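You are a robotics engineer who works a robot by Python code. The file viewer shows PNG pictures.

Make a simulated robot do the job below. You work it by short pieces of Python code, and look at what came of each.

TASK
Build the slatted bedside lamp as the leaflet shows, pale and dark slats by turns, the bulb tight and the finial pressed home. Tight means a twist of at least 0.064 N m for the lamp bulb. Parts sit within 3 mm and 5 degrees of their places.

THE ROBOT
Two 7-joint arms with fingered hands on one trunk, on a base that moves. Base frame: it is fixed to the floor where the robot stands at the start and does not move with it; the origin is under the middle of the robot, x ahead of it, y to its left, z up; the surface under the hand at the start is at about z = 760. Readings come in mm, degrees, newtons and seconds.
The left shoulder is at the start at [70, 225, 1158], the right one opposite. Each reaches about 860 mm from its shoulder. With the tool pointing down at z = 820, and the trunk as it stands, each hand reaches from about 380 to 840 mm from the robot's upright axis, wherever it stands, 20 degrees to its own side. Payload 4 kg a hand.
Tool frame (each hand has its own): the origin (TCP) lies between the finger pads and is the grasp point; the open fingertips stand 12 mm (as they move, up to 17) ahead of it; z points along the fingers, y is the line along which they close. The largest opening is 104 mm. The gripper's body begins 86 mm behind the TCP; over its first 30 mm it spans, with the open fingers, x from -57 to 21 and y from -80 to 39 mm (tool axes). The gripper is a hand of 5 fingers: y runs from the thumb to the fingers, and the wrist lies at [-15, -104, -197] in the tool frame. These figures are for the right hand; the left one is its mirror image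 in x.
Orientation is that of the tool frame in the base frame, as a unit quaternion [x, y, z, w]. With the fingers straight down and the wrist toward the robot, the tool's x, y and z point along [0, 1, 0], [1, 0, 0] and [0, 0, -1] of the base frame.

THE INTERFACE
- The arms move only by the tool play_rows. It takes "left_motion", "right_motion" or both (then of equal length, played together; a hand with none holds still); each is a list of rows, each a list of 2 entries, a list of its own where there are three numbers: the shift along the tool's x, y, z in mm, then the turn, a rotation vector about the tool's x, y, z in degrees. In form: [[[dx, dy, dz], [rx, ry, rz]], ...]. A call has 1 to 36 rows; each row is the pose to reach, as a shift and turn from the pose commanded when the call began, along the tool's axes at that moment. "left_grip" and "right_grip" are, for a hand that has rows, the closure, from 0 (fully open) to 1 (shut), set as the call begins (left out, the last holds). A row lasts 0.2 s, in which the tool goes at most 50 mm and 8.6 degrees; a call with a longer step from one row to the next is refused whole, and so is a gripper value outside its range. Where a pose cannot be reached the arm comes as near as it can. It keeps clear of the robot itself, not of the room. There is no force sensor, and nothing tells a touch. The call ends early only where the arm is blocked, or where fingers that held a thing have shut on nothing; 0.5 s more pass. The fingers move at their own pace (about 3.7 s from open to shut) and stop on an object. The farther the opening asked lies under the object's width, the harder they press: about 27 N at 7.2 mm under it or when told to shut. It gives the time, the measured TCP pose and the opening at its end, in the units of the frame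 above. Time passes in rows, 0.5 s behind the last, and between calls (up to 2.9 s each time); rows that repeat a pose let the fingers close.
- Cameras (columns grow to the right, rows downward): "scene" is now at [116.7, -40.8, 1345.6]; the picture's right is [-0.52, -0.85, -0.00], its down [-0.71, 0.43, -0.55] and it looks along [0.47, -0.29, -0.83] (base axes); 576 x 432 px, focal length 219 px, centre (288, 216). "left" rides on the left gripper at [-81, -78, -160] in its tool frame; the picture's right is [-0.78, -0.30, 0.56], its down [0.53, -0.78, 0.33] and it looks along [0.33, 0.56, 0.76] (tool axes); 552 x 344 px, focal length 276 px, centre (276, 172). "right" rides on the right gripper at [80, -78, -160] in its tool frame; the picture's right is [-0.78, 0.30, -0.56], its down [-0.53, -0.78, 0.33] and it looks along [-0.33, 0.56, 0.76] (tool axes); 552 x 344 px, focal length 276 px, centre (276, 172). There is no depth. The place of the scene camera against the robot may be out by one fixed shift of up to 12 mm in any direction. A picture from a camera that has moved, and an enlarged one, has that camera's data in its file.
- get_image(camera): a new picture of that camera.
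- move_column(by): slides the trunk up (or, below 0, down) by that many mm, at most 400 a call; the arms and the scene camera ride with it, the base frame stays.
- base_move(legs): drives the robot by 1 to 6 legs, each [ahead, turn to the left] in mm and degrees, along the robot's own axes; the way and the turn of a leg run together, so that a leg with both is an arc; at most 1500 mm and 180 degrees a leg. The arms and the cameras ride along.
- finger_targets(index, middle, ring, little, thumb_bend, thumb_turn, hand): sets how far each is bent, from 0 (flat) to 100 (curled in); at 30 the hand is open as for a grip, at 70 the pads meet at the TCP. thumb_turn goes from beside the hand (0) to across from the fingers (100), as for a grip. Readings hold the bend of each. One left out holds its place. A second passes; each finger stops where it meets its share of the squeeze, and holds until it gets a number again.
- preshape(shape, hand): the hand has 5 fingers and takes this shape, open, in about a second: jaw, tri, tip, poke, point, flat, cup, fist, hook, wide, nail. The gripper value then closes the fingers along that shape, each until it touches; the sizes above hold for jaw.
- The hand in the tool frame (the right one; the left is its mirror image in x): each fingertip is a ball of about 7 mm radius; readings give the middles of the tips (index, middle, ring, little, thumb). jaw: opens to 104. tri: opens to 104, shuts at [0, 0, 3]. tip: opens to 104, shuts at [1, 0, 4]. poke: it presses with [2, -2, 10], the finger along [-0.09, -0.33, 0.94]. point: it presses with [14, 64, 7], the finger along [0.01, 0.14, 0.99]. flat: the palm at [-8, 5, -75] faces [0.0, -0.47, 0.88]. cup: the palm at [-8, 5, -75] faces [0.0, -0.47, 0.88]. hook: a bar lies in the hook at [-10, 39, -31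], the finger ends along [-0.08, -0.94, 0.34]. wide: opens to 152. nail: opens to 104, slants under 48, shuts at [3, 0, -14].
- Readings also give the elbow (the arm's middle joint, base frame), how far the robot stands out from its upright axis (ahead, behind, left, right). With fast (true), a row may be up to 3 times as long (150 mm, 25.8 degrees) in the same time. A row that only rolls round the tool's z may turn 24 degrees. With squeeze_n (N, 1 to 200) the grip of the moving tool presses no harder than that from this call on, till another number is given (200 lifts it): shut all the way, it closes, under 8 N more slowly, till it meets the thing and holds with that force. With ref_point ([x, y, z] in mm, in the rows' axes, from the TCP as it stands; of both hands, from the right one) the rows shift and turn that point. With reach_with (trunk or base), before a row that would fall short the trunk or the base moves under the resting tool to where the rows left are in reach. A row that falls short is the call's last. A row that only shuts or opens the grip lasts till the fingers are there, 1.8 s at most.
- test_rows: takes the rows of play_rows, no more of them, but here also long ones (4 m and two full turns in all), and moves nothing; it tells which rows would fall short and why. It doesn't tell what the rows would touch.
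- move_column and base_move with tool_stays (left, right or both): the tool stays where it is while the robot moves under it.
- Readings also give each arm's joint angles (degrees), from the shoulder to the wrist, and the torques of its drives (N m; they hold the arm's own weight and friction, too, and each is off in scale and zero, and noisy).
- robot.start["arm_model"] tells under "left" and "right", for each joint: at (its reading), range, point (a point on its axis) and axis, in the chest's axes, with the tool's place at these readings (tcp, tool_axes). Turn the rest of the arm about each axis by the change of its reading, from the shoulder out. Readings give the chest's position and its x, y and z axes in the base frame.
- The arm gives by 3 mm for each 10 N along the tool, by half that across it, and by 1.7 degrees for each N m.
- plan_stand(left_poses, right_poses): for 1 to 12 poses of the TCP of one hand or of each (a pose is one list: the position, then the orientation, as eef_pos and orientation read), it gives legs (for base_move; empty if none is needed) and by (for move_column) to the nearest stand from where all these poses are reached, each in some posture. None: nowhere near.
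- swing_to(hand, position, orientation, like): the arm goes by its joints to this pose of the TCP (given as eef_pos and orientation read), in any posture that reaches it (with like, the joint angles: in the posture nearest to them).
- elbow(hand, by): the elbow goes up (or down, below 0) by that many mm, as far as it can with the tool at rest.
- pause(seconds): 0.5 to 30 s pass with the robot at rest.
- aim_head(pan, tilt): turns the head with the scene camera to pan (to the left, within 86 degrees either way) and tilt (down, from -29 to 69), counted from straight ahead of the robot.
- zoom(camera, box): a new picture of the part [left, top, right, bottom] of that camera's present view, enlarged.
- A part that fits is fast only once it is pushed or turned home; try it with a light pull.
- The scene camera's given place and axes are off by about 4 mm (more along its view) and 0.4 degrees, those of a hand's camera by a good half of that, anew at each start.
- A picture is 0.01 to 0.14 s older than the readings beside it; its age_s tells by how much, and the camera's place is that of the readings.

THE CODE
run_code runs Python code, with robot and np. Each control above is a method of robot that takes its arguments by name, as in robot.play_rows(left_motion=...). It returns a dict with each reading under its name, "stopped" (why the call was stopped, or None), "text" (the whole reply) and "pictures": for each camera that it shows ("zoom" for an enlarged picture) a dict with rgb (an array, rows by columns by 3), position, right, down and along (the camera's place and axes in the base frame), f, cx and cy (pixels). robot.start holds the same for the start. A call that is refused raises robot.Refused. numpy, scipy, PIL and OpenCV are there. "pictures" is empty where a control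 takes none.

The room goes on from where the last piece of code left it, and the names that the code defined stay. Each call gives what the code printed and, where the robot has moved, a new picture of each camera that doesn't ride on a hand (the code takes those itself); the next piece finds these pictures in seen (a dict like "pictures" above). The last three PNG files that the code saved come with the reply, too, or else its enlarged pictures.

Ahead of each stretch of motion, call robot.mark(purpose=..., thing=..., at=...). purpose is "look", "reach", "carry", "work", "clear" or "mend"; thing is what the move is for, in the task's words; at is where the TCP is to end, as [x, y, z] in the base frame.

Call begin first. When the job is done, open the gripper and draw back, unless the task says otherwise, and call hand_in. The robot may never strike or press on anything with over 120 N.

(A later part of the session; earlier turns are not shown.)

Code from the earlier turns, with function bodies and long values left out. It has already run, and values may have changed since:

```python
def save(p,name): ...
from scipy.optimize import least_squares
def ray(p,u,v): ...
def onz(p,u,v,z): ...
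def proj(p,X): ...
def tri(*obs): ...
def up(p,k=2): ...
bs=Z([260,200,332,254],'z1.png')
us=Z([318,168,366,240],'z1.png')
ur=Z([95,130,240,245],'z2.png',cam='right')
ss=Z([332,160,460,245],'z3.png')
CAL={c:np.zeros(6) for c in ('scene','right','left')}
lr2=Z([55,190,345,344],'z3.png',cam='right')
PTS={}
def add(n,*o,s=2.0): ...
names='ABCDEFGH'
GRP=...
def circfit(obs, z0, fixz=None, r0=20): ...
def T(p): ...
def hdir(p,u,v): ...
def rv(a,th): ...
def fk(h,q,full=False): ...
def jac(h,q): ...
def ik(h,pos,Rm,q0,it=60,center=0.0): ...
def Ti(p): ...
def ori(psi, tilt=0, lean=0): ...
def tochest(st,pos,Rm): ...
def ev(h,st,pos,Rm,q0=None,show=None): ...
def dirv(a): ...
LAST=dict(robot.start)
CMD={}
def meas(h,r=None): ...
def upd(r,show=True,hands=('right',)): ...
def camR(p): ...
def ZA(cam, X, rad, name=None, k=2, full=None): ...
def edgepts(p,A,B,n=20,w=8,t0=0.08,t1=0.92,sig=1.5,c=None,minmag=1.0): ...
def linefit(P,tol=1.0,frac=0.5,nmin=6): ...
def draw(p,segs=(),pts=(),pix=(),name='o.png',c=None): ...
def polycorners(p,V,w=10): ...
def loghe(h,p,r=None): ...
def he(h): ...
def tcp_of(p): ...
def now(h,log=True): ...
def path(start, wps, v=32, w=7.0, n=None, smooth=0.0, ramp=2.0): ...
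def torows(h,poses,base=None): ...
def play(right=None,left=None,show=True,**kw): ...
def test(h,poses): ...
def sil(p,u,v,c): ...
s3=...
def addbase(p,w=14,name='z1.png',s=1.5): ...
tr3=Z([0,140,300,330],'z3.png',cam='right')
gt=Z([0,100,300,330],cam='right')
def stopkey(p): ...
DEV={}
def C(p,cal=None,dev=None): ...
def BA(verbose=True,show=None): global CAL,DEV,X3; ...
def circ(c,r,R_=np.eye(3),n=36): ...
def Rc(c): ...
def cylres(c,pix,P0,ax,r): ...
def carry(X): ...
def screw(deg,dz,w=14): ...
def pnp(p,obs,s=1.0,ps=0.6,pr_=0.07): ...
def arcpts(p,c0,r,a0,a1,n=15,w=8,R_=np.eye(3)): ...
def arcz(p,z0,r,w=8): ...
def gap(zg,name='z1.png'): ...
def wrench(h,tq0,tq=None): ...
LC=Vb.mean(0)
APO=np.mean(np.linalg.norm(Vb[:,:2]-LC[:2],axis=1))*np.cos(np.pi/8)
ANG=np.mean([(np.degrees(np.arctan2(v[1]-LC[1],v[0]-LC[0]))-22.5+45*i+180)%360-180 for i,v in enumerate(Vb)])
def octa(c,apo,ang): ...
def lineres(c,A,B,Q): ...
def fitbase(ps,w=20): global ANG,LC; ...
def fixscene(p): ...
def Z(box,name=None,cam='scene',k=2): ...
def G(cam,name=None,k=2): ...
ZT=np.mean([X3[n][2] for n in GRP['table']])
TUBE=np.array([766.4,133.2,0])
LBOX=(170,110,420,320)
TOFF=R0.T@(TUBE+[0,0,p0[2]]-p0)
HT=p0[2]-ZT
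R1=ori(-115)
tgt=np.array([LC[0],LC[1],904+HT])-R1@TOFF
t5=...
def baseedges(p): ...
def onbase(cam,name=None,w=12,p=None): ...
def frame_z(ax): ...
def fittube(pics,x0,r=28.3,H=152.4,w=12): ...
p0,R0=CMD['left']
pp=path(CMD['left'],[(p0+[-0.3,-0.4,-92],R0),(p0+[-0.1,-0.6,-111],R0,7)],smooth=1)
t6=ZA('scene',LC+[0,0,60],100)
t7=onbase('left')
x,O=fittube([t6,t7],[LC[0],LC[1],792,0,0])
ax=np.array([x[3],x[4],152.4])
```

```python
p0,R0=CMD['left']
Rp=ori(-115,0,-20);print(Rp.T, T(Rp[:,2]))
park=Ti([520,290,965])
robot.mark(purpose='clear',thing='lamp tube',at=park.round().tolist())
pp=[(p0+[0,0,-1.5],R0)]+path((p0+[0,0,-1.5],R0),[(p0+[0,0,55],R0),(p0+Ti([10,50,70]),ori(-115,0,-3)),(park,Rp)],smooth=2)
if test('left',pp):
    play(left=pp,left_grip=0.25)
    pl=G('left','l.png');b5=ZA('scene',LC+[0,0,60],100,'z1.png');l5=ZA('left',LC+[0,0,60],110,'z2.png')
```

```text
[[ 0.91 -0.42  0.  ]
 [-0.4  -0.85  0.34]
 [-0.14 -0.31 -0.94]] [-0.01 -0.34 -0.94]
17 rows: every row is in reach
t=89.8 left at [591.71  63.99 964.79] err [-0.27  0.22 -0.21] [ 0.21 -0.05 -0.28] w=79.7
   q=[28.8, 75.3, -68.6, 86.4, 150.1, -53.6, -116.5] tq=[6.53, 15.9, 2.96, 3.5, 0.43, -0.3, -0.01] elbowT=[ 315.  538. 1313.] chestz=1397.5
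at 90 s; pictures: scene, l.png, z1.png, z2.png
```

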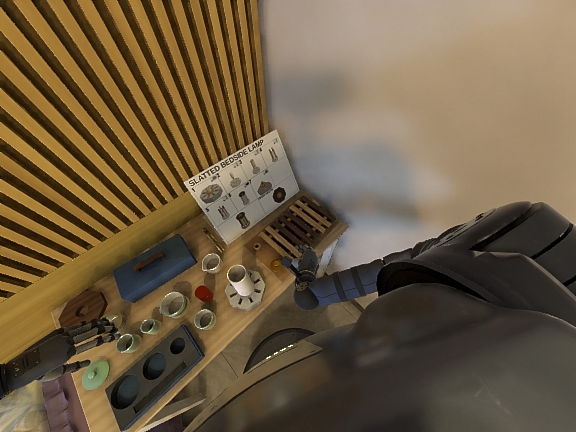

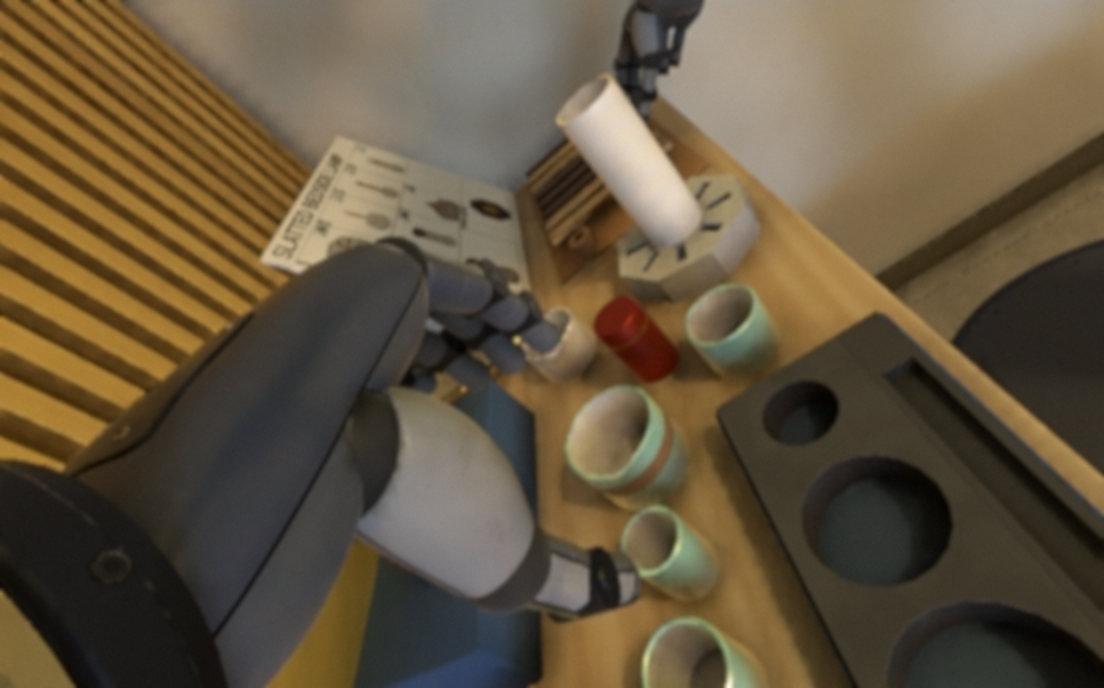

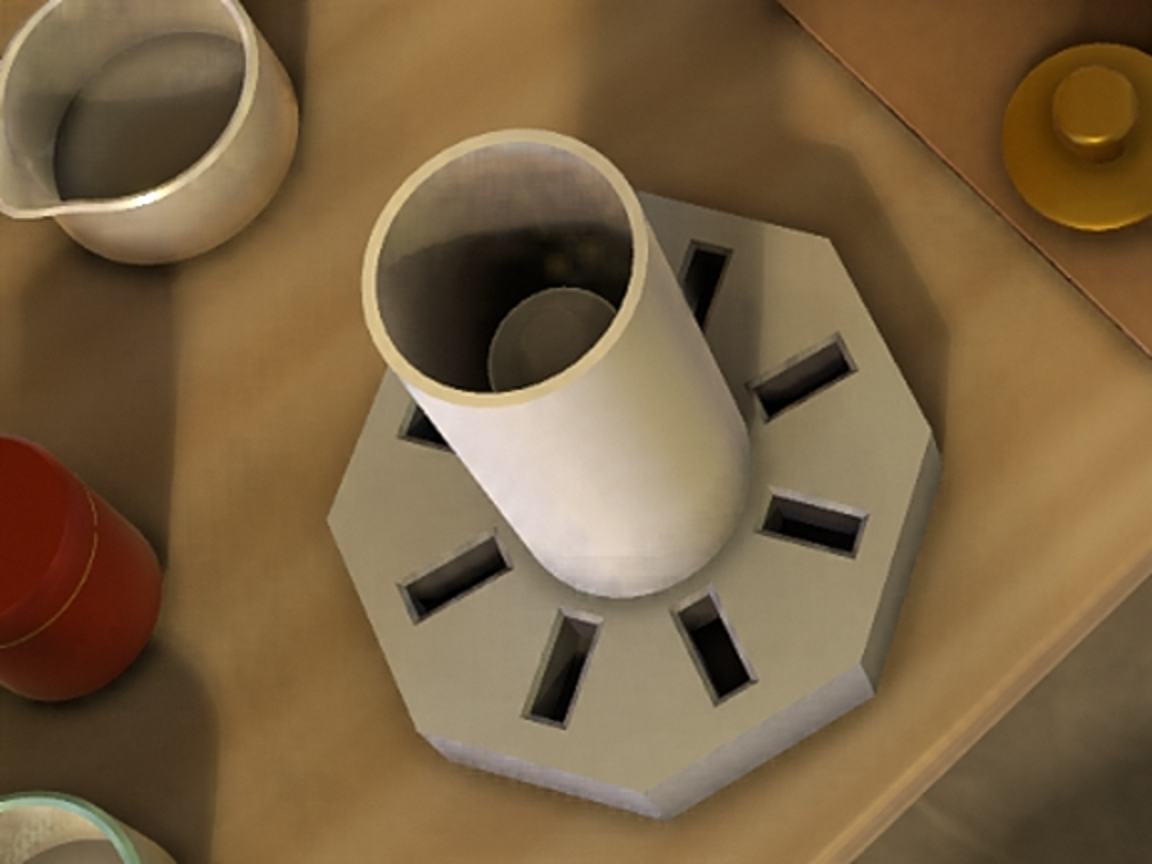

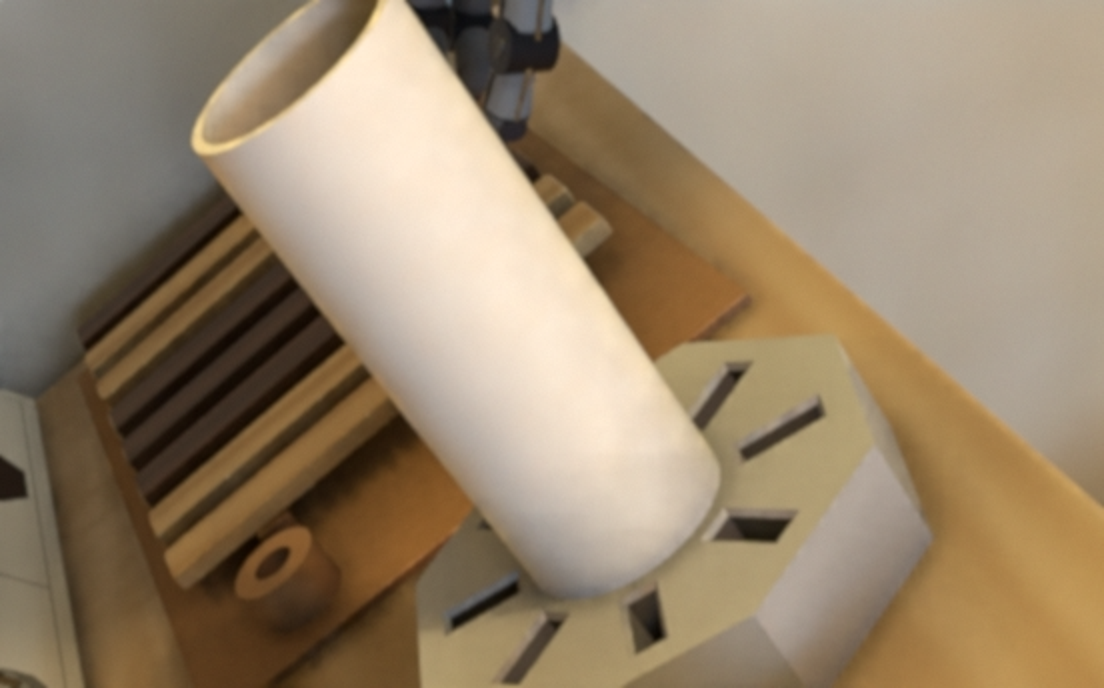

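```python
robot.mark(purpose='reach',thing='pale slat',at=[279,-394,780])
upd(robot.elbow(hand='right',by=-50))
upd(robot.preshape(shape='tip',hand='right'))
print(LAST['right_bend'],LAST['right_fingertips'])
sr=Z([90,50,390,260],'z1.png',cam='right')
sc=ZA('scene',[315,-545,778],175,'z2.png')
sr2=Z([95,150,320,300],'z3.png',cam='right')
```

```text
t=91.1 right pos [ 275.4 -392.4  843.3] err [-0.64  1.41  0.1 ] [0.13 0.1  0.02] w=47.3
   q=[-15.5, 24.3, -40.8, 99.0, -49.4, -68.6, 153.8] tq=[2.46, 2.93, 1.1, 5.44, -0.95, -0.24, 0.01] elbowT=[  14. -308. 1100.] chestz=1397.7
t=92.0 right pos [ 276.6 -393.   844.2] err [0.56 0.81 1.  ] [ 0.17  0.1  -0.08] w=89.8
   q=[-15.4, 24.3, -40.9, 98.9, -49.4, -68.7, 154.1] tq=[2.25, 2.85, 1.22, 5.69, -0.85, -0.15, -0.02] elbowT=[  14. -308. 1100.] chestz=1398.5
[32.0, 92.0, 95.0, 96.0, 34.0, 98.0] [[0.2, 58.3, 1.9], [-8.5, -2.6, -44.9], [-25.0, -7.3, -55.0], [-36.0, -7.8, -61.5], [-0.1, -57.9, 2.2]]
at 93 s; pictures: scene, z1.png, z2.png, z3.png
```

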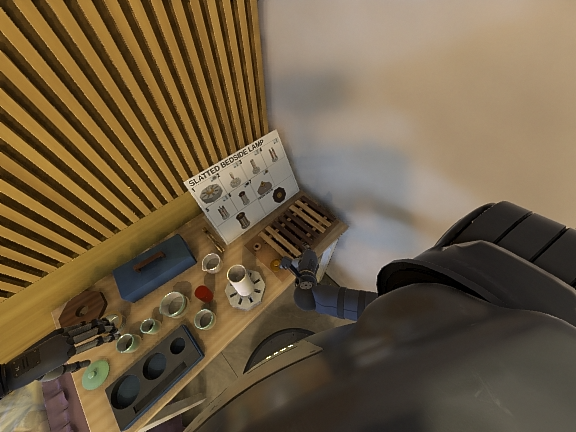

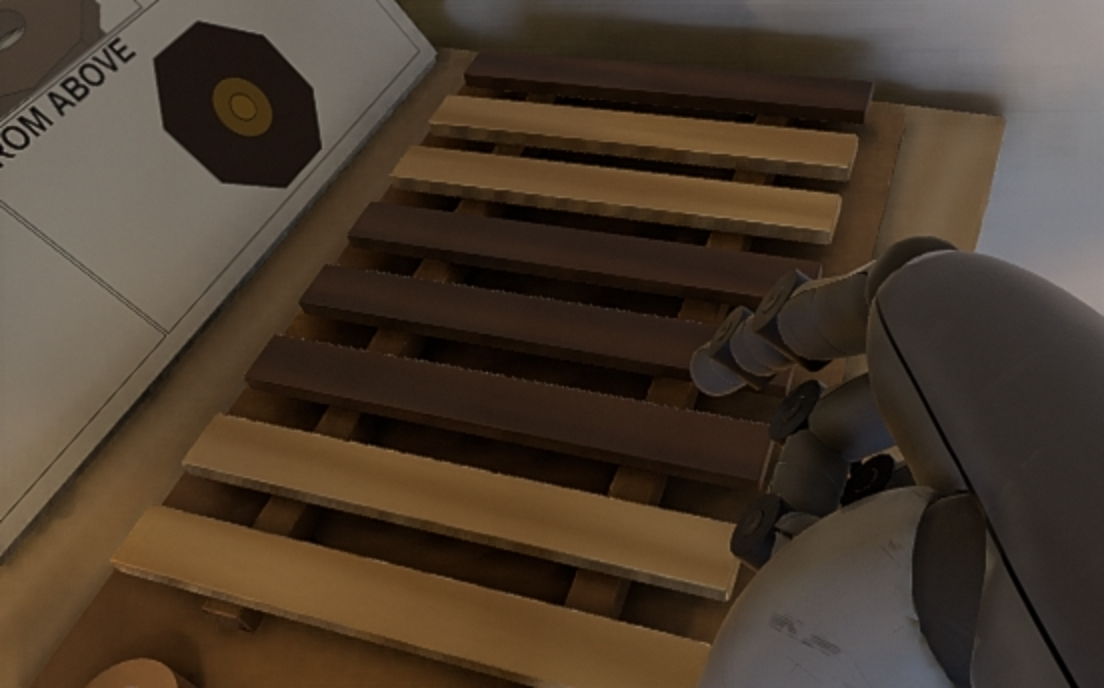

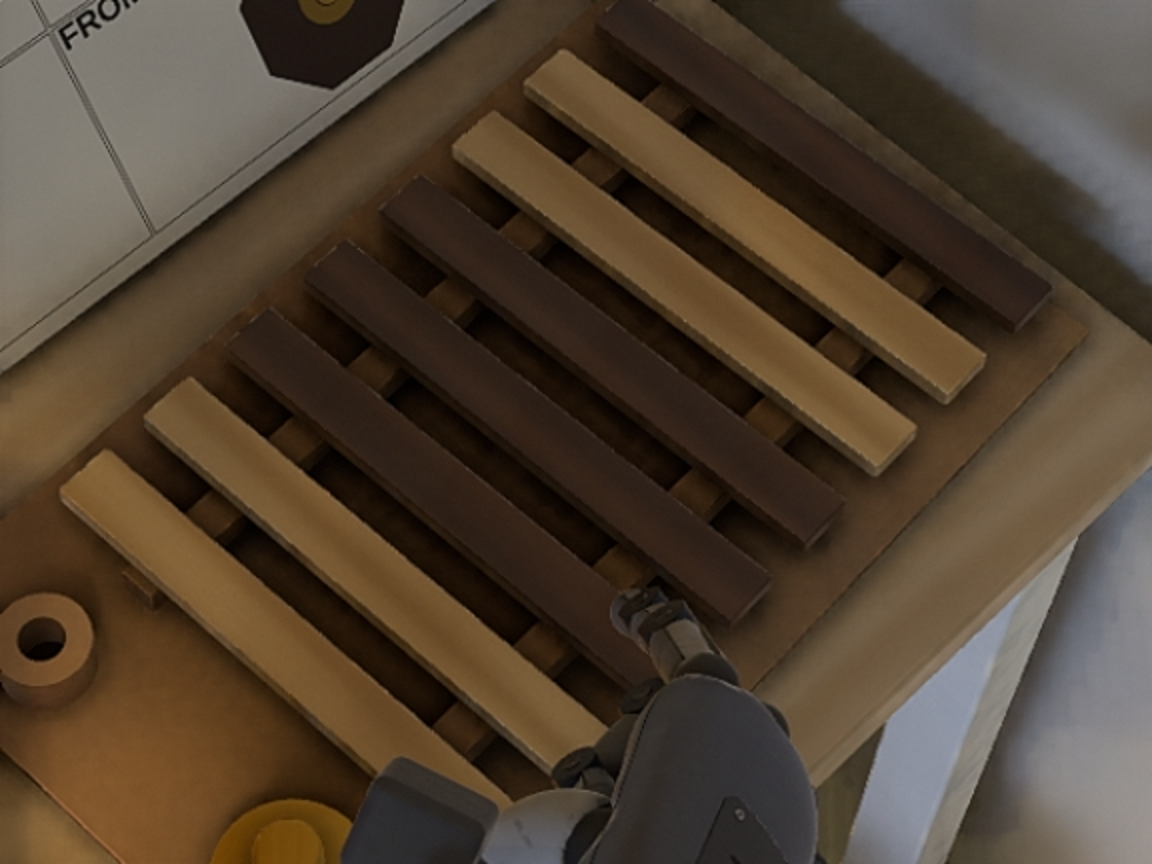

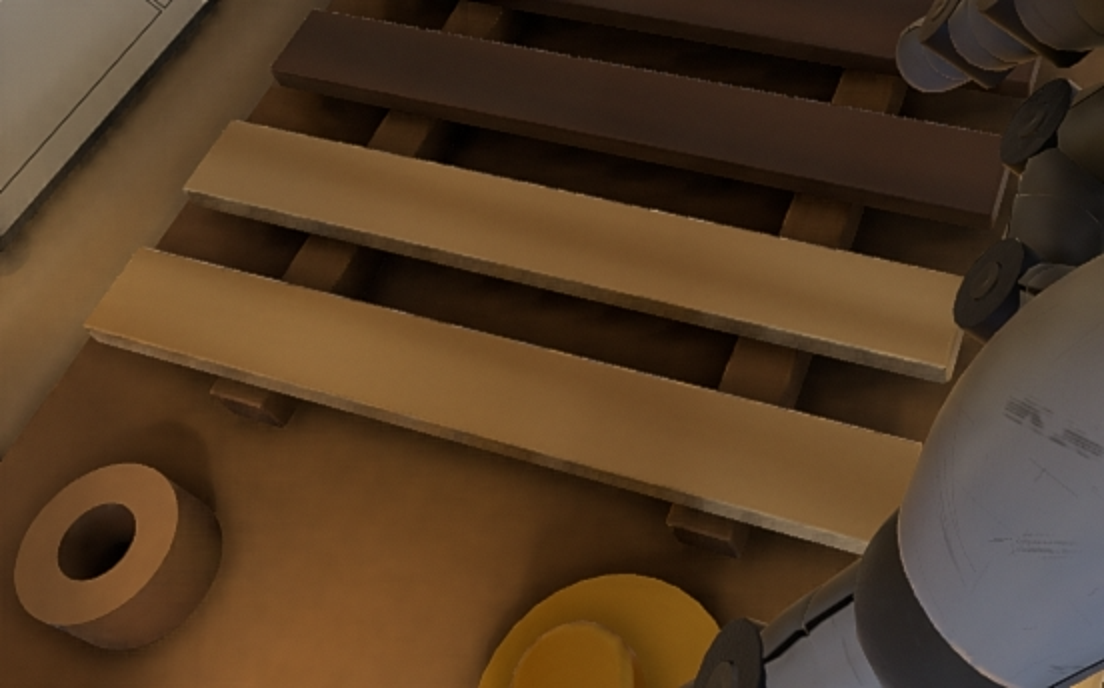

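```python
import itertools
def boxcorn(P,R_,dims):
    # P: centre of the held (near/top) end; R_ columns: along, width, thickness
    L,W_,Th=dims
    return {(i,j,k):P+R_@np.array([L*i,W_*(j-.5),Th*(k-.5)]) for i in (0,1) for j in (0,1) for k in (0,1)}
def siledges(c,P,R_,dims):
    K=boxcorn(P,R_,dims);E=[]
    def front(ax,sd):
        key=[0,0,0];key[ax]=sd;return (c['position']-K[tuple(key)])@R_[:,ax]*(2*sd-1)>0
    for ax in range(3):
        a,b=[i for i in range(3) if i!=ax]
        for sa in (0,1):
            for sb in (0,1):
                if front(a,sa)!=front(b,sb):
                    k0=[0,0,0];k0[a]=sa;k0[b]=sb;k1=list(k0);k1[ax]=1;E.append((tuple(k0),tuple(k1),ax))
    return E
def boxsegs(P,R_,dims):
    K=boxcorn(P,R_,dims);return [(K[a],K[b]) for a in K for b in K if a<b and sum(x!=y for x,y in zip(a,b))==1]
def slatpose(x,k):
    R_=rv([0,0,1],np.radians(x[3]));return np.array(x[:3])-R_[:,1]*x[4]*k,R_
add('lfmid',(sc,153,233),(sr,166,335));add('trayNR',(sc,1090,329),(sr,905,110),(ss,1058,608),s=3);GRP['tray'].append('trayNR')
add('oct1',(sc,334,89),(sr,287,188),(ss,518,99));add('oct2',(sc,270,77),(sr,221,183),(ss,449,108))
add('hold',(sc,42,638),(sr2,97,542))
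add('trayNL',(l5,749,298),(t5,829,208),s=3);add('hold',(l5,274,562))
BA(verbose=False,show=['sock','fin','s1nl','trayNL','bDlow'])
LC[2]=np.mean([X3['b'+n][2] for n in names]);ZT=np.mean([X3[n][2] for n in GRP['table']])
SX=np.array([271.1,-391,777.2,-19.5,37.7,190,21.6,7.6])
pics=[us,ur,lr2,tr3,s3,sc,sr,sr2,ss,gt]
for it in range(3):
    O=[]
    for p in pics:
        c=C(p)
        for k in (0,1,5,6):
            P,R_=slatpose(SX,k);K=boxcorn(P,R_,SX[5:])
            for a,b,ax in siledges(c,P,R_,SX[5:]):
                if ax==2: continue
                L=linefit(edgepts(p,K[a],K[b],w=7,n=16 if ax==0 else 8,t0=.05 if ax==0 else .2,t1=.95 if ax==0 else .8,c=c),nmin=6)
                if L is not None: O.append((c,k,a,b,L[2],np.linalg.norm(K[a]-c['position'])/c['f']))
    def res(x):
        out=[]
        for c,k,a,b,Q,sc_ in O:
            K=boxcorn(*slatpose(x,k),x[5:]);out.append(lineres(c,K[a],K[b],Q)*sc_)
        return np.concatenate(out)
    so=least_squares(res,SX,loss='cauchy',f_scale=.2);SX=so.x;print(SX,np.median(np.abs(so.fun)),len(O))
_=draw(sr2,sum([boxsegs(*slatpose(SX,k),SX[5:]) for k in range(3)],[]),name='z1.png')
_=draw(sc,sum([boxsegs(*slatpose(SX,k),SX[5:]) for k in range(8)],[]),name='z2.png')
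c0=np.mean([X3['b'+n] for n in names],0);Rb=rv([0,0,1],np.radians(-32.55))
for uv,dz in (((537,525),0),((602,525),0),((537,652),0),((602,652),0),((545,534),-1.3),((594,534),-1.3),((254,338),0),((393,391),0),((262,347),-1.3),((385,348),-1.3)): print(uv,Rb.T@(onz(C(bs),*uv,c0[2]+dz)-c0))
```

```text
cost 188.52924078052024
scene [-2.53  0.4   8.07 -0.44 -0.18  0.21] [1.21 1.34 1.37 0.1  0.1  0.09]
right [-0.08 -0.42 -1.07  0.11 -0.01  0.02] [0.65 0.53 0.8  0.08 0.08 0.08]
left [-0.68  1.29 -0.76 -0.18  0.04 -0.04] [1.2  1.27 1.13 0.13 0.12 0.14]
sock [ 395.01 -231.22  820.82] [0.29 0.3  1.02]
fin [ 330.24 -358.65  794.14] [0.4 0.4 1.3]
s1nl [ 274.89 -380.82  782.15] [0.54 0.5  1.17]
trayNL [ 284.05 -310.75  762.44] [0.37 0.4  1.13]
bDlow [ 336.47 -272.47  759.77] [0.36 0.52 1.22]
[ 270.9  -390.52  779.28  -19.44   37.38  189.74   22.01    5.88] 0.15201942237076965 86
[ 270.9  -390.52  779.28  -19.44   37.38  189.74   22.01    5.87] 0.1523174022509152 84
[ 270.9  -390.52  779.28  -19.44   37.38  189.73   22.01    5.87] 0.15271010646949565 84
(537, 525) [-32.81   5.75   0.  ]
(602, 525) [-32.62  -5.77   0.  ]
(537, 652) [-57.86   5.62   0.  ]
(602, 652) [-57.68  -5.64   0.  ]
(545, 534) [-33.89   4.3   -1.3 ]
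(594, 534) [-33.75  -4.39  -1.3 ]
(254, 338) [ 5.37 57.86  0.  ]
(393, 391) [-5.55 32.04  0.  ]
(262, 347) [ 4.26 56.4  -1.3 ]
(385, 348) [ 4.4  33.81 -1.3 ]
at 93 s; pictures: z1.png, z2.png
```

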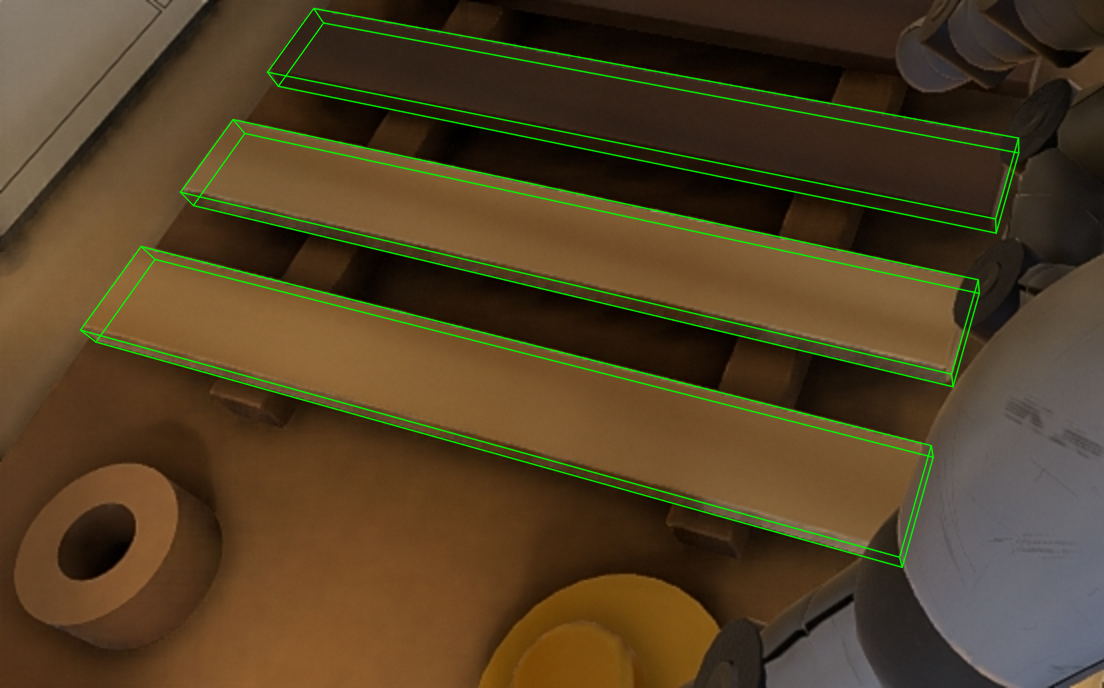

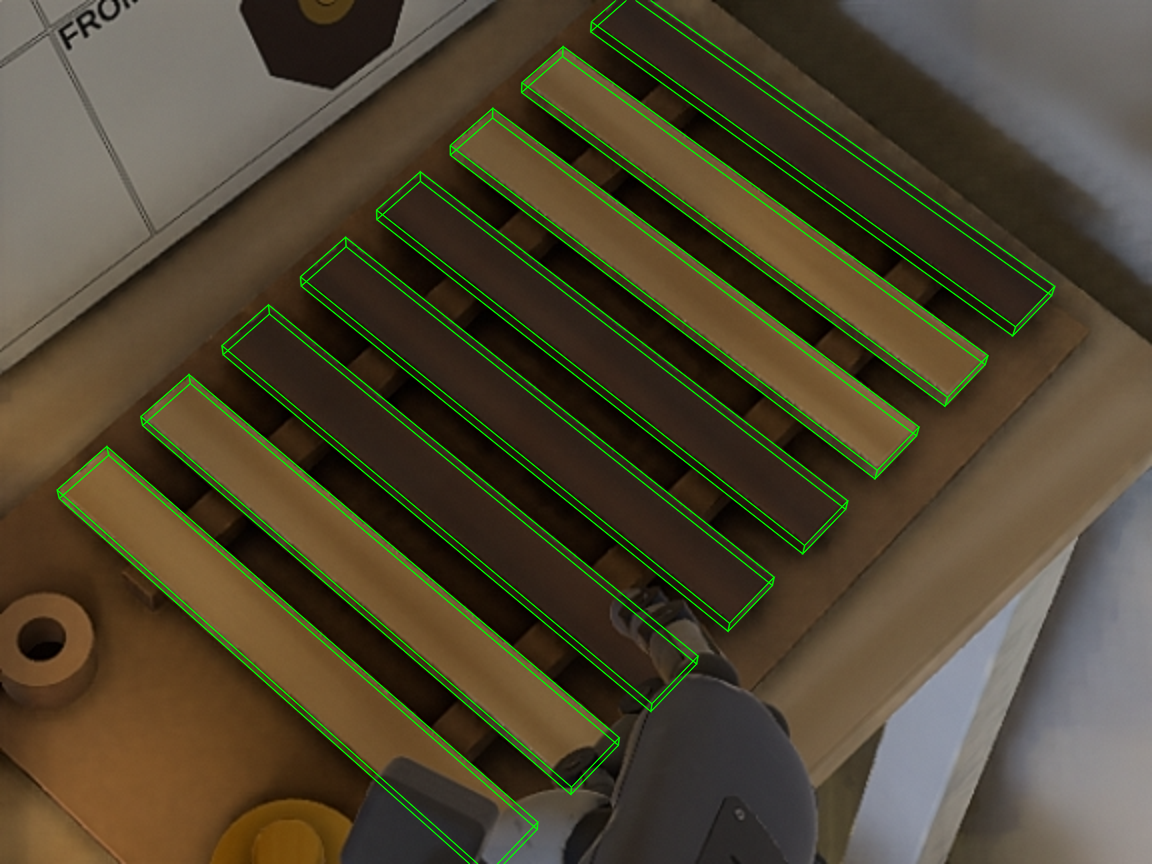

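```python
def bad(th=2.5):
    for n,o in PTS.items():
        e=[np.round((proj(C(p),X3[n])-[u,v]),1) for p,u,v,s in o]
        if max(np.abs(x).max()/q[3] for x,q in zip(e,o))>th: print(n,X3[n],[x.tolist() for x in e])
bad()
```

```text
oct1 [ 439.66 -629.    778.82] [[2.9, -2.0], [-1.3, -4.8], [-63.7, 5.5]]
oct2 [ 456.73 -614.7   792.9 ] [[4.4, 0.6], [2.7, 0.1], [-39.9, -42.5]]
at 93 s; pictures: none, as the robot has not moved
```

```python
for n in ('oct1','oct2'): PTS[n]=PTS[n][:2]
add('oct2',(ss,518,99))
BA(verbose=True,show=['sock','fin','s1nl','trayNL','bDlow']);bad(2)
LC[2]=np.mean([X3['b'+n][2] for n in names]);ZT=np.mean([X3[n][2] for n in GRP['table']]);print(LC,ZT)
def fitslats(pics):
    global SX
    for it in range(2):
        O=[]
        for p in pics:
            c=C(p)
            for k in (0,1,5,6):
                P,R_=slatpose(SX,k);K=boxcorn(P,R_,SX[5:])
                for a,b,ax in siledges(c,P,R_,SX[5:]):
                    if ax==2: continue
                    L=linefit(edgepts(p,K[a],K[b],w=7,n=16 if ax==0 else 8,t0=.05 if ax==0 else .2,t1=.95 if ax==0 else .8,c=c),nmin=6)
                    if L is not None: O.append((c,k,a,b,L[2],np.linalg.norm(K[a]-c['position'])/c['f']))
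        def res(x):
            out=[]
            for c,k,a,b,Q,sc_ in O:
                K=boxcorn(*slatpose(x,k),x[5:]);out.append(lineres(c,K[a],K[b],Q)*sc_)
            return np.concatenate(out)
        so=least_squares(res,SX,loss='cauchy',f_scale=.2);SX=so.x;print(SX,np.median(np.abs(so.fun)),len(O))
fitslats([us,ur,lr2,tr3,s3,sc,sr,sr2,ss,gt])
z9=Z([100,195,192,253],cam='right');_=draw(z9,sum([boxsegs(*slatpose(SX,k),SX[5:]) for k in range(1,3)],[]),name='z1.png')
z10=Z([235,190,327,262],cam='right');_=draw(z10,sum([boxsegs(*slatpose(SX,k),SX[5:]) for k in range(1)],[]),name='z2.png')
```

```text
cost 180.46920672881356
scene [-3.29  0.37  7.55 -0.42 -0.12  0.2 ] [1.21 1.33 1.37 0.1  0.1  0.09]
right [ 0.04 -0.61 -1.4   0.09  0.01  0.02] [0.65 0.53 0.82 0.08 0.08 0.08]
left [-0.67  1.28 -0.85 -0.18  0.04 -0.06] [1.2  1.27 1.14 0.13 0.12 0.14]
left [ 348.  -125.  1194.8] [ 0.08  0.01 -0.03 -0.    0.01  0.  ]
left [ 502.2  -82.1 1229.9] [ 0.24  0.34 -0.04 -0.06  0.04 -0.01]
left [ 572.9  213.3 1088.5] [-0.12 -0.12 -0.04  0.02 -0.02 -0.01]
left [ 689.2   50.8 1103.2] [-0.29 -0.06 -0.    0.02 -0.02  0.01]
right [ 229.7 -359.3 1171.8] [-0.11 -0.05  0.37 -0.03 -0.01  0.02]
right [ 259.4 -305.1 1016. ] [ 0.31  0.07  0.17 -0.02  0.03  0.03]
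right [ 259.4 -305.  1016. ] [ 0.03  0.03  0.01 -0.    0.   -0.  ]
right [ 286.2 -199.5 1024.5] [ 0.02  0.61  0.24 -0.   -0.01 -0.06]
right [ 286.3 -201.1 1029.7] [ 0.09 -0.14 -0.28  0.01 -0.01 -0.01]
right [ 325.2 -423.6  982.7] [-0.5  -0.13 -0.13  0.   -0.03 -0.01]
right [ 328.2 -424.6 1038.4] [ 0.2   0.18 -0.36 -0.01  0.03  0.01]
right [ 423.1 -340.7 1052.3] [ 0.16 -0.24 -0.01  0.01  0.02  0.04]
right [ 423.4 -340.9 1029.5] [ 0.28  0.24  0.15 -0.01  0.03  0.  ]
right [ 473.8 -150.3 1028.6] [-0.57 -1.27  0.04  0.07 -0.03  0.02]
right [ 475.1 -152.2 1026. ] [-0.52 -0.2  -0.08  0.01 -0.02  0.03]
right [ 475.6 -153.3 1027.9] [-0.1   0.58 -0.07 -0.02 -0.02 -0.04]
right [ 475.9 -152.7 1023.6] [ 0.69 -0.03 -0.22  0.01  0.03 -0.02]
scene [ 116.7  -40.8 1345.6] [ 0.   -0.23  0.14  0.04  0.02  0.02]
scene [ 161.5 -100.  1585.6] [-0.03  0.23 -0.09 -0.06 -0.03 -0.01]
sock [ 395.04 -231.19  821.15] [0.29 0.3  1.03]
fin [ 330.2  -358.67  794.56] [0.4  0.4  1.31]
s1nl [ 274.85 -380.82  782.63] [0.53 0.5  1.18]
trayNL [ 284.01 -310.74  762.76] [0.37 0.4  1.13]
bDlow [ 336.47 -272.48  760.12] [0.36 0.52 1.23]
oct2 [ 457.52 -616.09  791.25] [[4.2, 0.6], [2.8, 0.0], [-110.4, -31.4]]
[ 391.74 -231.81  792.99] 759.7630667500094
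[ 270.93 -390.59  779.49  -19.46   37.42  189.8    22.06    5.76] 0.11660137318242002 84
[ 270.92 -390.59  779.48  -19.46   37.42  189.81   22.07    5.77] 0.12291887066610012 84
at 95 s; pictures: z1.png, z2.png
```

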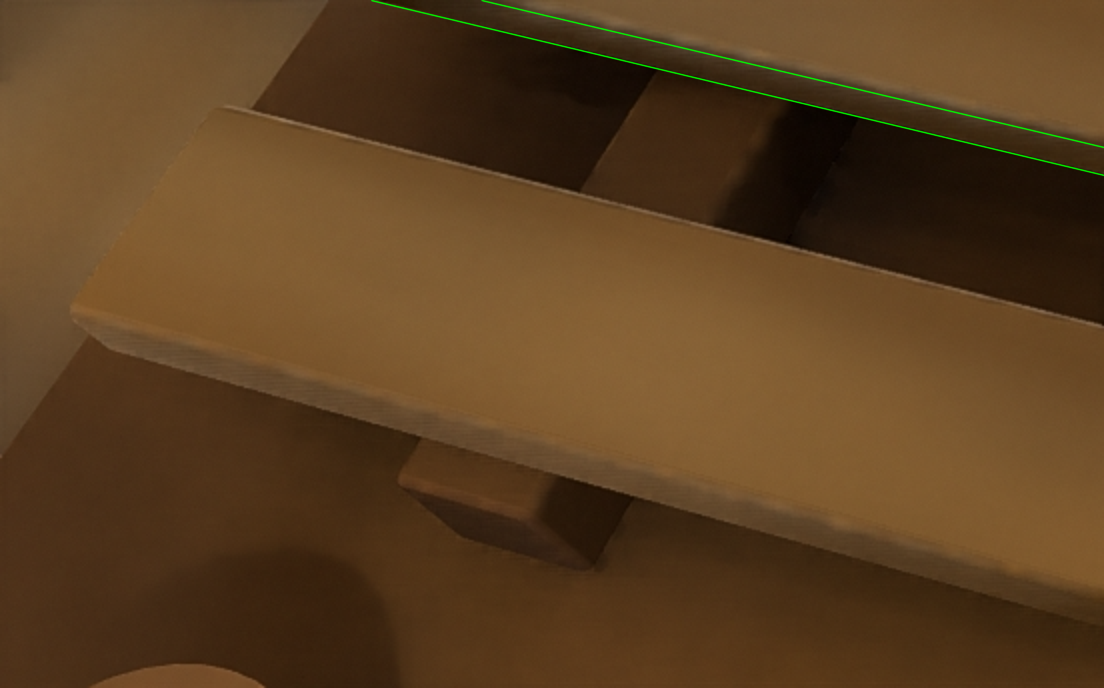

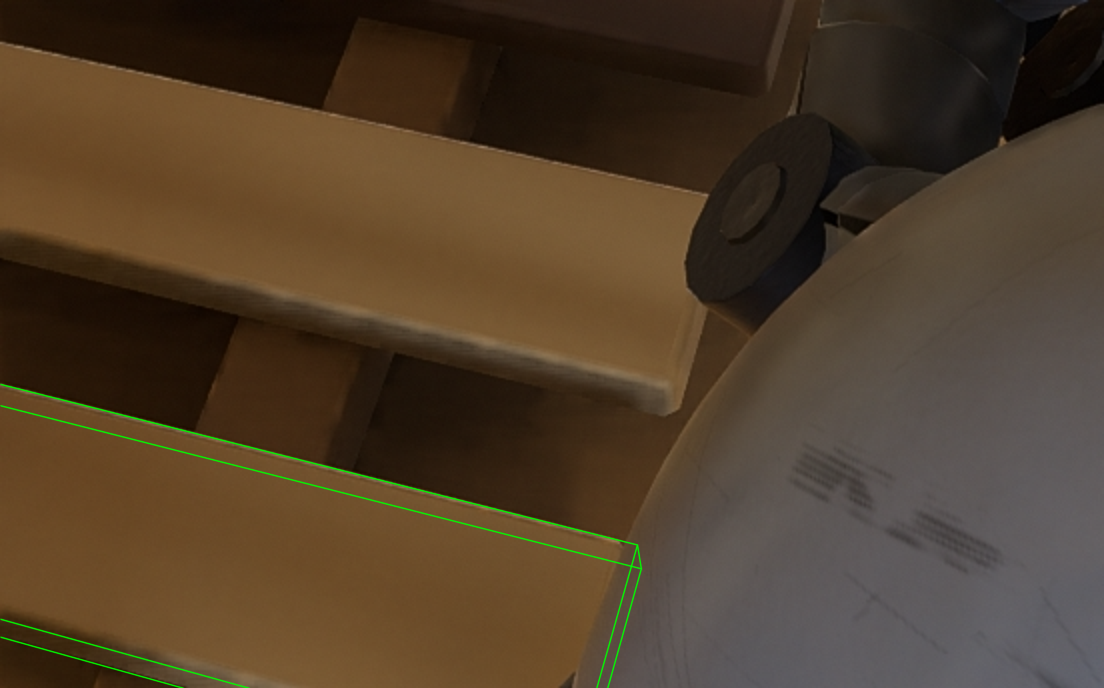

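```python
PTS['oct2']=PTS['oct2'][:2]
BA(verbose=False,show=['sock','fin','s1nl','trayNL','bDlow']);bad(2)
LC[2]=np.mean([X3['b'+n][2] for n in names]);ZT=np.mean([X3[n][2] for n in GRP['table']]);print(LC,ZT)
fitslats([us,ur,lr2,tr3,s3,sc,sr,sr2,ss,gt])
PIN=np.array([0.5,0,3.2]);GG=9.0;al=42
RPK=ori(SX[3]-90,al)
def pickpos(k):
    P,R_=slatpose(SX,k);return P+R_[:,0]*GG-RPK@PIN
tgt=pickpos(0)
robot.mark(purpose='reach',thing='pale slat',at=tgt.round(1).tolist())
play(right=path(CMD['right'],[(tgt+[0,0,19],RPK)],n=12),right_grip=0.76,squeeze_n=20)
print(LAST['right_bend'],LAST['right_fingertips'])
PBOX=(225,180,317,262)
k1=Z(PBOX,'z1.png',cam='right');k2=ZA('scene',tgt+[0,0,15],60,'z2.png');k3=ZA('left',tgt+[0,0,15],60,'z3.png')
```

```text
cost 42.77609328703042
scene [-3.34  0.3   7.5  -0.44 -0.12  0.21] [1.21 1.33 1.36 0.1  0.1  0.09]
right [-0.1  -0.48 -1.25  0.09  0.01  0.03] [0.65 0.53 0.81 0.08 0.08 0.08]
left [-0.64  1.32 -0.84 -0.18  0.05 -0.04] [1.2  1.27 1.13 0.13 0.12 0.14]
sock [ 395.03 -231.19  820.81] [0.29 0.3  1.02]
fin [ 330.16 -358.71  794.17] [0.4 0.4 1.3]
s1nl [ 274.74 -380.89  782.19] [0.53 0.5  1.17]
trayNL [ 283.94 -310.76  762.37] [0.37 0.4  1.13]
bDlow [ 336.42 -272.49  759.77] [0.36 0.52 1.22]
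[ 391.74 -231.81  792.63] 759.4978600653325
[ 270.81 -390.61  779.16  -19.46   37.43  189.84   21.96    6.11] 0.10414934950590113 84
[ 270.8  -390.6   779.17  -19.46   37.43  189.85   21.98    6.08] 0.10071869081300447 84
t=99.1 right at [ 277.13 -393.24  801.38] err [ 0.21 -0.48  1.17] [0.13 0.06 0.17] w=23.8
   q=[-13.6, 21.5, -41.5, 88.4, -53.2, -63.6, 160.1] tq=[1.95, 2.54, 1.25, 5.28, -0.85, -0.18, 0.01] elbowT=[  26. -296. 1093.] chestz=1398.5
[59.0, 93.0, 95.0, 96.0, 60.0, 100.0] [[-1.0, 20.4, 3.7], [-9.7, -4.7, -46.9], [-24.6, -6.9, -55.4], [-36.4, -8.0, -61.6], [0.2, -20.5, 2.4]]
at 99 s; pictures: scene, z1.png, z2.png, z3.png
```

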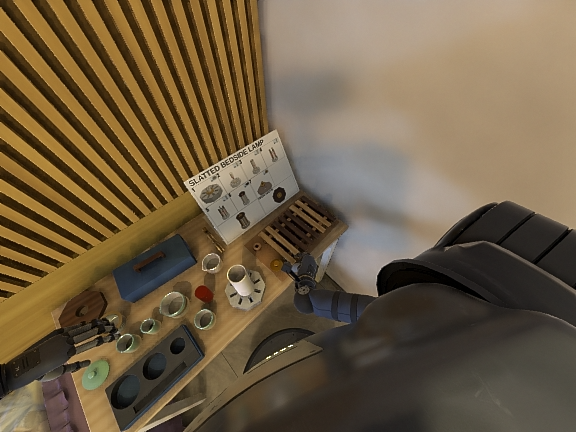

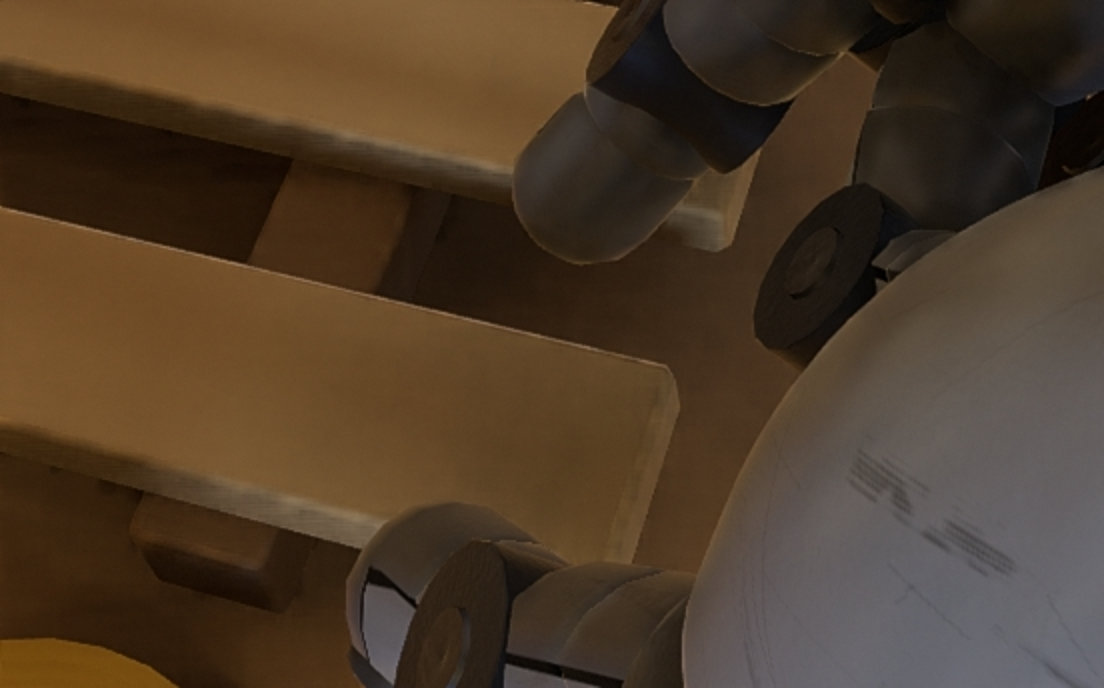

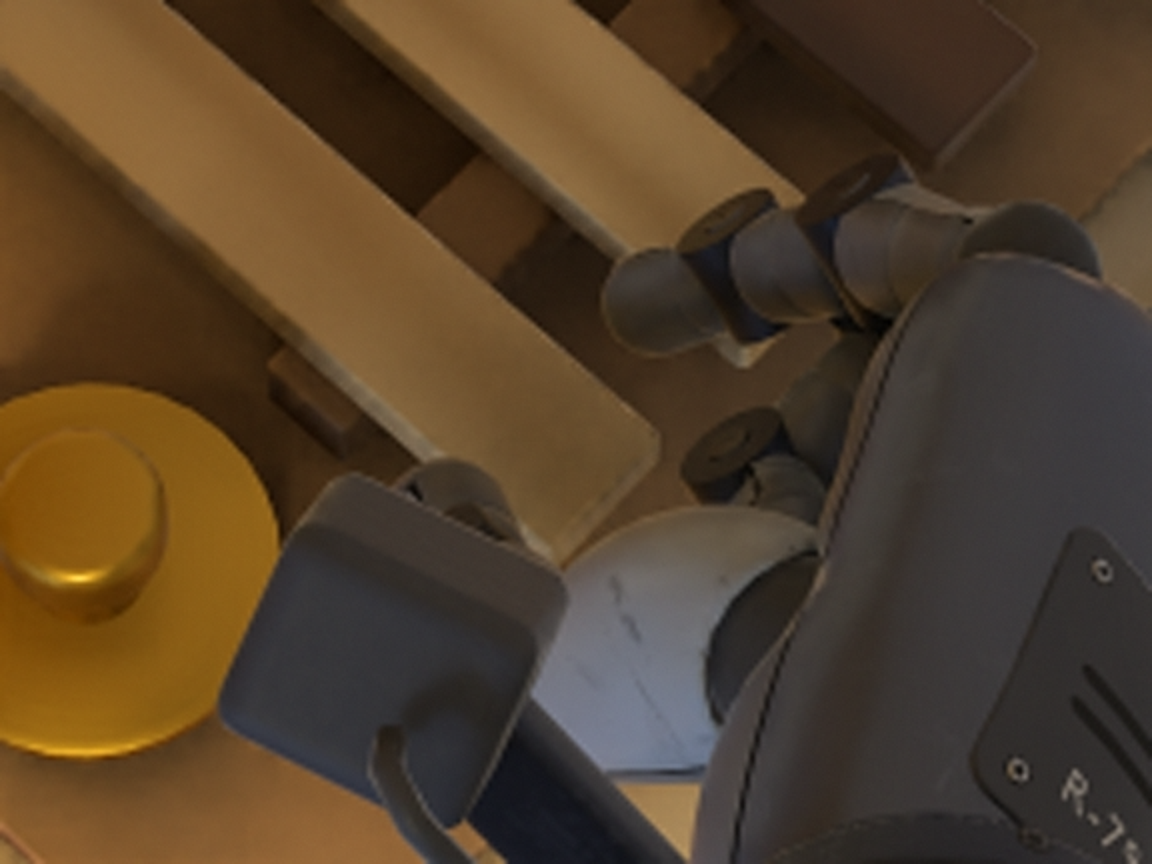

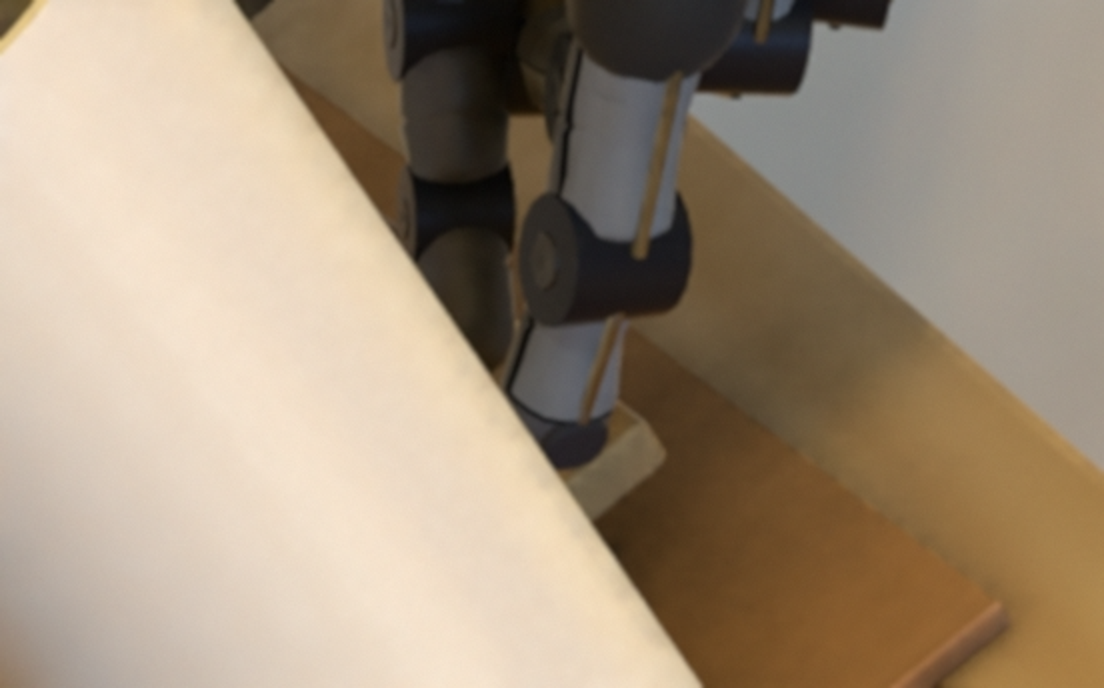

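```python
def sph(c,X,r): return circ(X,r,frame_z(np.asarray(X)-c['position']))
def onslats(p,ks,w=12):
    k=stopkey(p);DEV.pop(k,None);c=C(p);O=[]
    for j in ks:
        P,R_=slatpose(SX,j);K=boxcorn(P,R_,SX[5:])
        for a,b,ax in siledges(c,P,R_,SX[5:]):
            if ax==2: continue
            L=linefit(edgepts(p,K[a],K[b],w=w,n=16 if ax==0 else 10,t0=.05 if ax==0 else .15,t1=.95 if ax==0 else .85,c=c),nmin=6)
            if L is not None: O.append((K[a],K[b],L[2]))
    def res(x):
        c=C(p,dev={k:x});return np.concatenate([lineres(c,A,B,Q)/2 for A,B,Q in O]+[x[:3]/.8,x[3:]/.08])
    so=least_squares(res,np.zeros(6),loss='soft_l1');DEV[k]=so.x;print('onslats',so.x,len(O),round(float(np.median(np.abs(so.fun[:-6]))*2),2))
k0=Z((60,120,320,282),cam='right');onslats(k0,[0,1,2])
p0,R0=CMD['right'];FT=np.array(LAST['right_fingertips'])
I=p0+R0@FT[0];Th=p0+R0@FT[4];print(I,Th,tri((C(k1),585,190),(C(k2),655,302)),73/k1['f']*np.linalg.norm(I-k1['position']))
c=C(k1);print('cam in cmd tool',R0.T@(c['position']-p0),'calib',he('right')[0]+he('right')[1]@CAL['right'][:3])
for p,n in ((k1,'z1.png'),(k2,'z2.png'),(k3,'z3.png')): draw(p,sph(C(p),I,7)+sph(C(p),Th,7)+boxsegs(*slatpose(SX,0),SX[5:]),name=n)
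```

```text
onslats [ 0.83  0.85 -0.13 -0.02 -0.02 -0.05] 11 0.22
[ 271.76 -412.58  796.79] [ 285.4  -374.02  798.56] (array([ 273.94, -412.63,  795.16]), [0.1, 0.1]) 6.540442332082994
cam in cmd tool [  81.35  -78.16 -161.4 ] calib [  81.17  -78.5  -160.37]
at 99 s; pictures: z1.png, z2.png, z3.png
```

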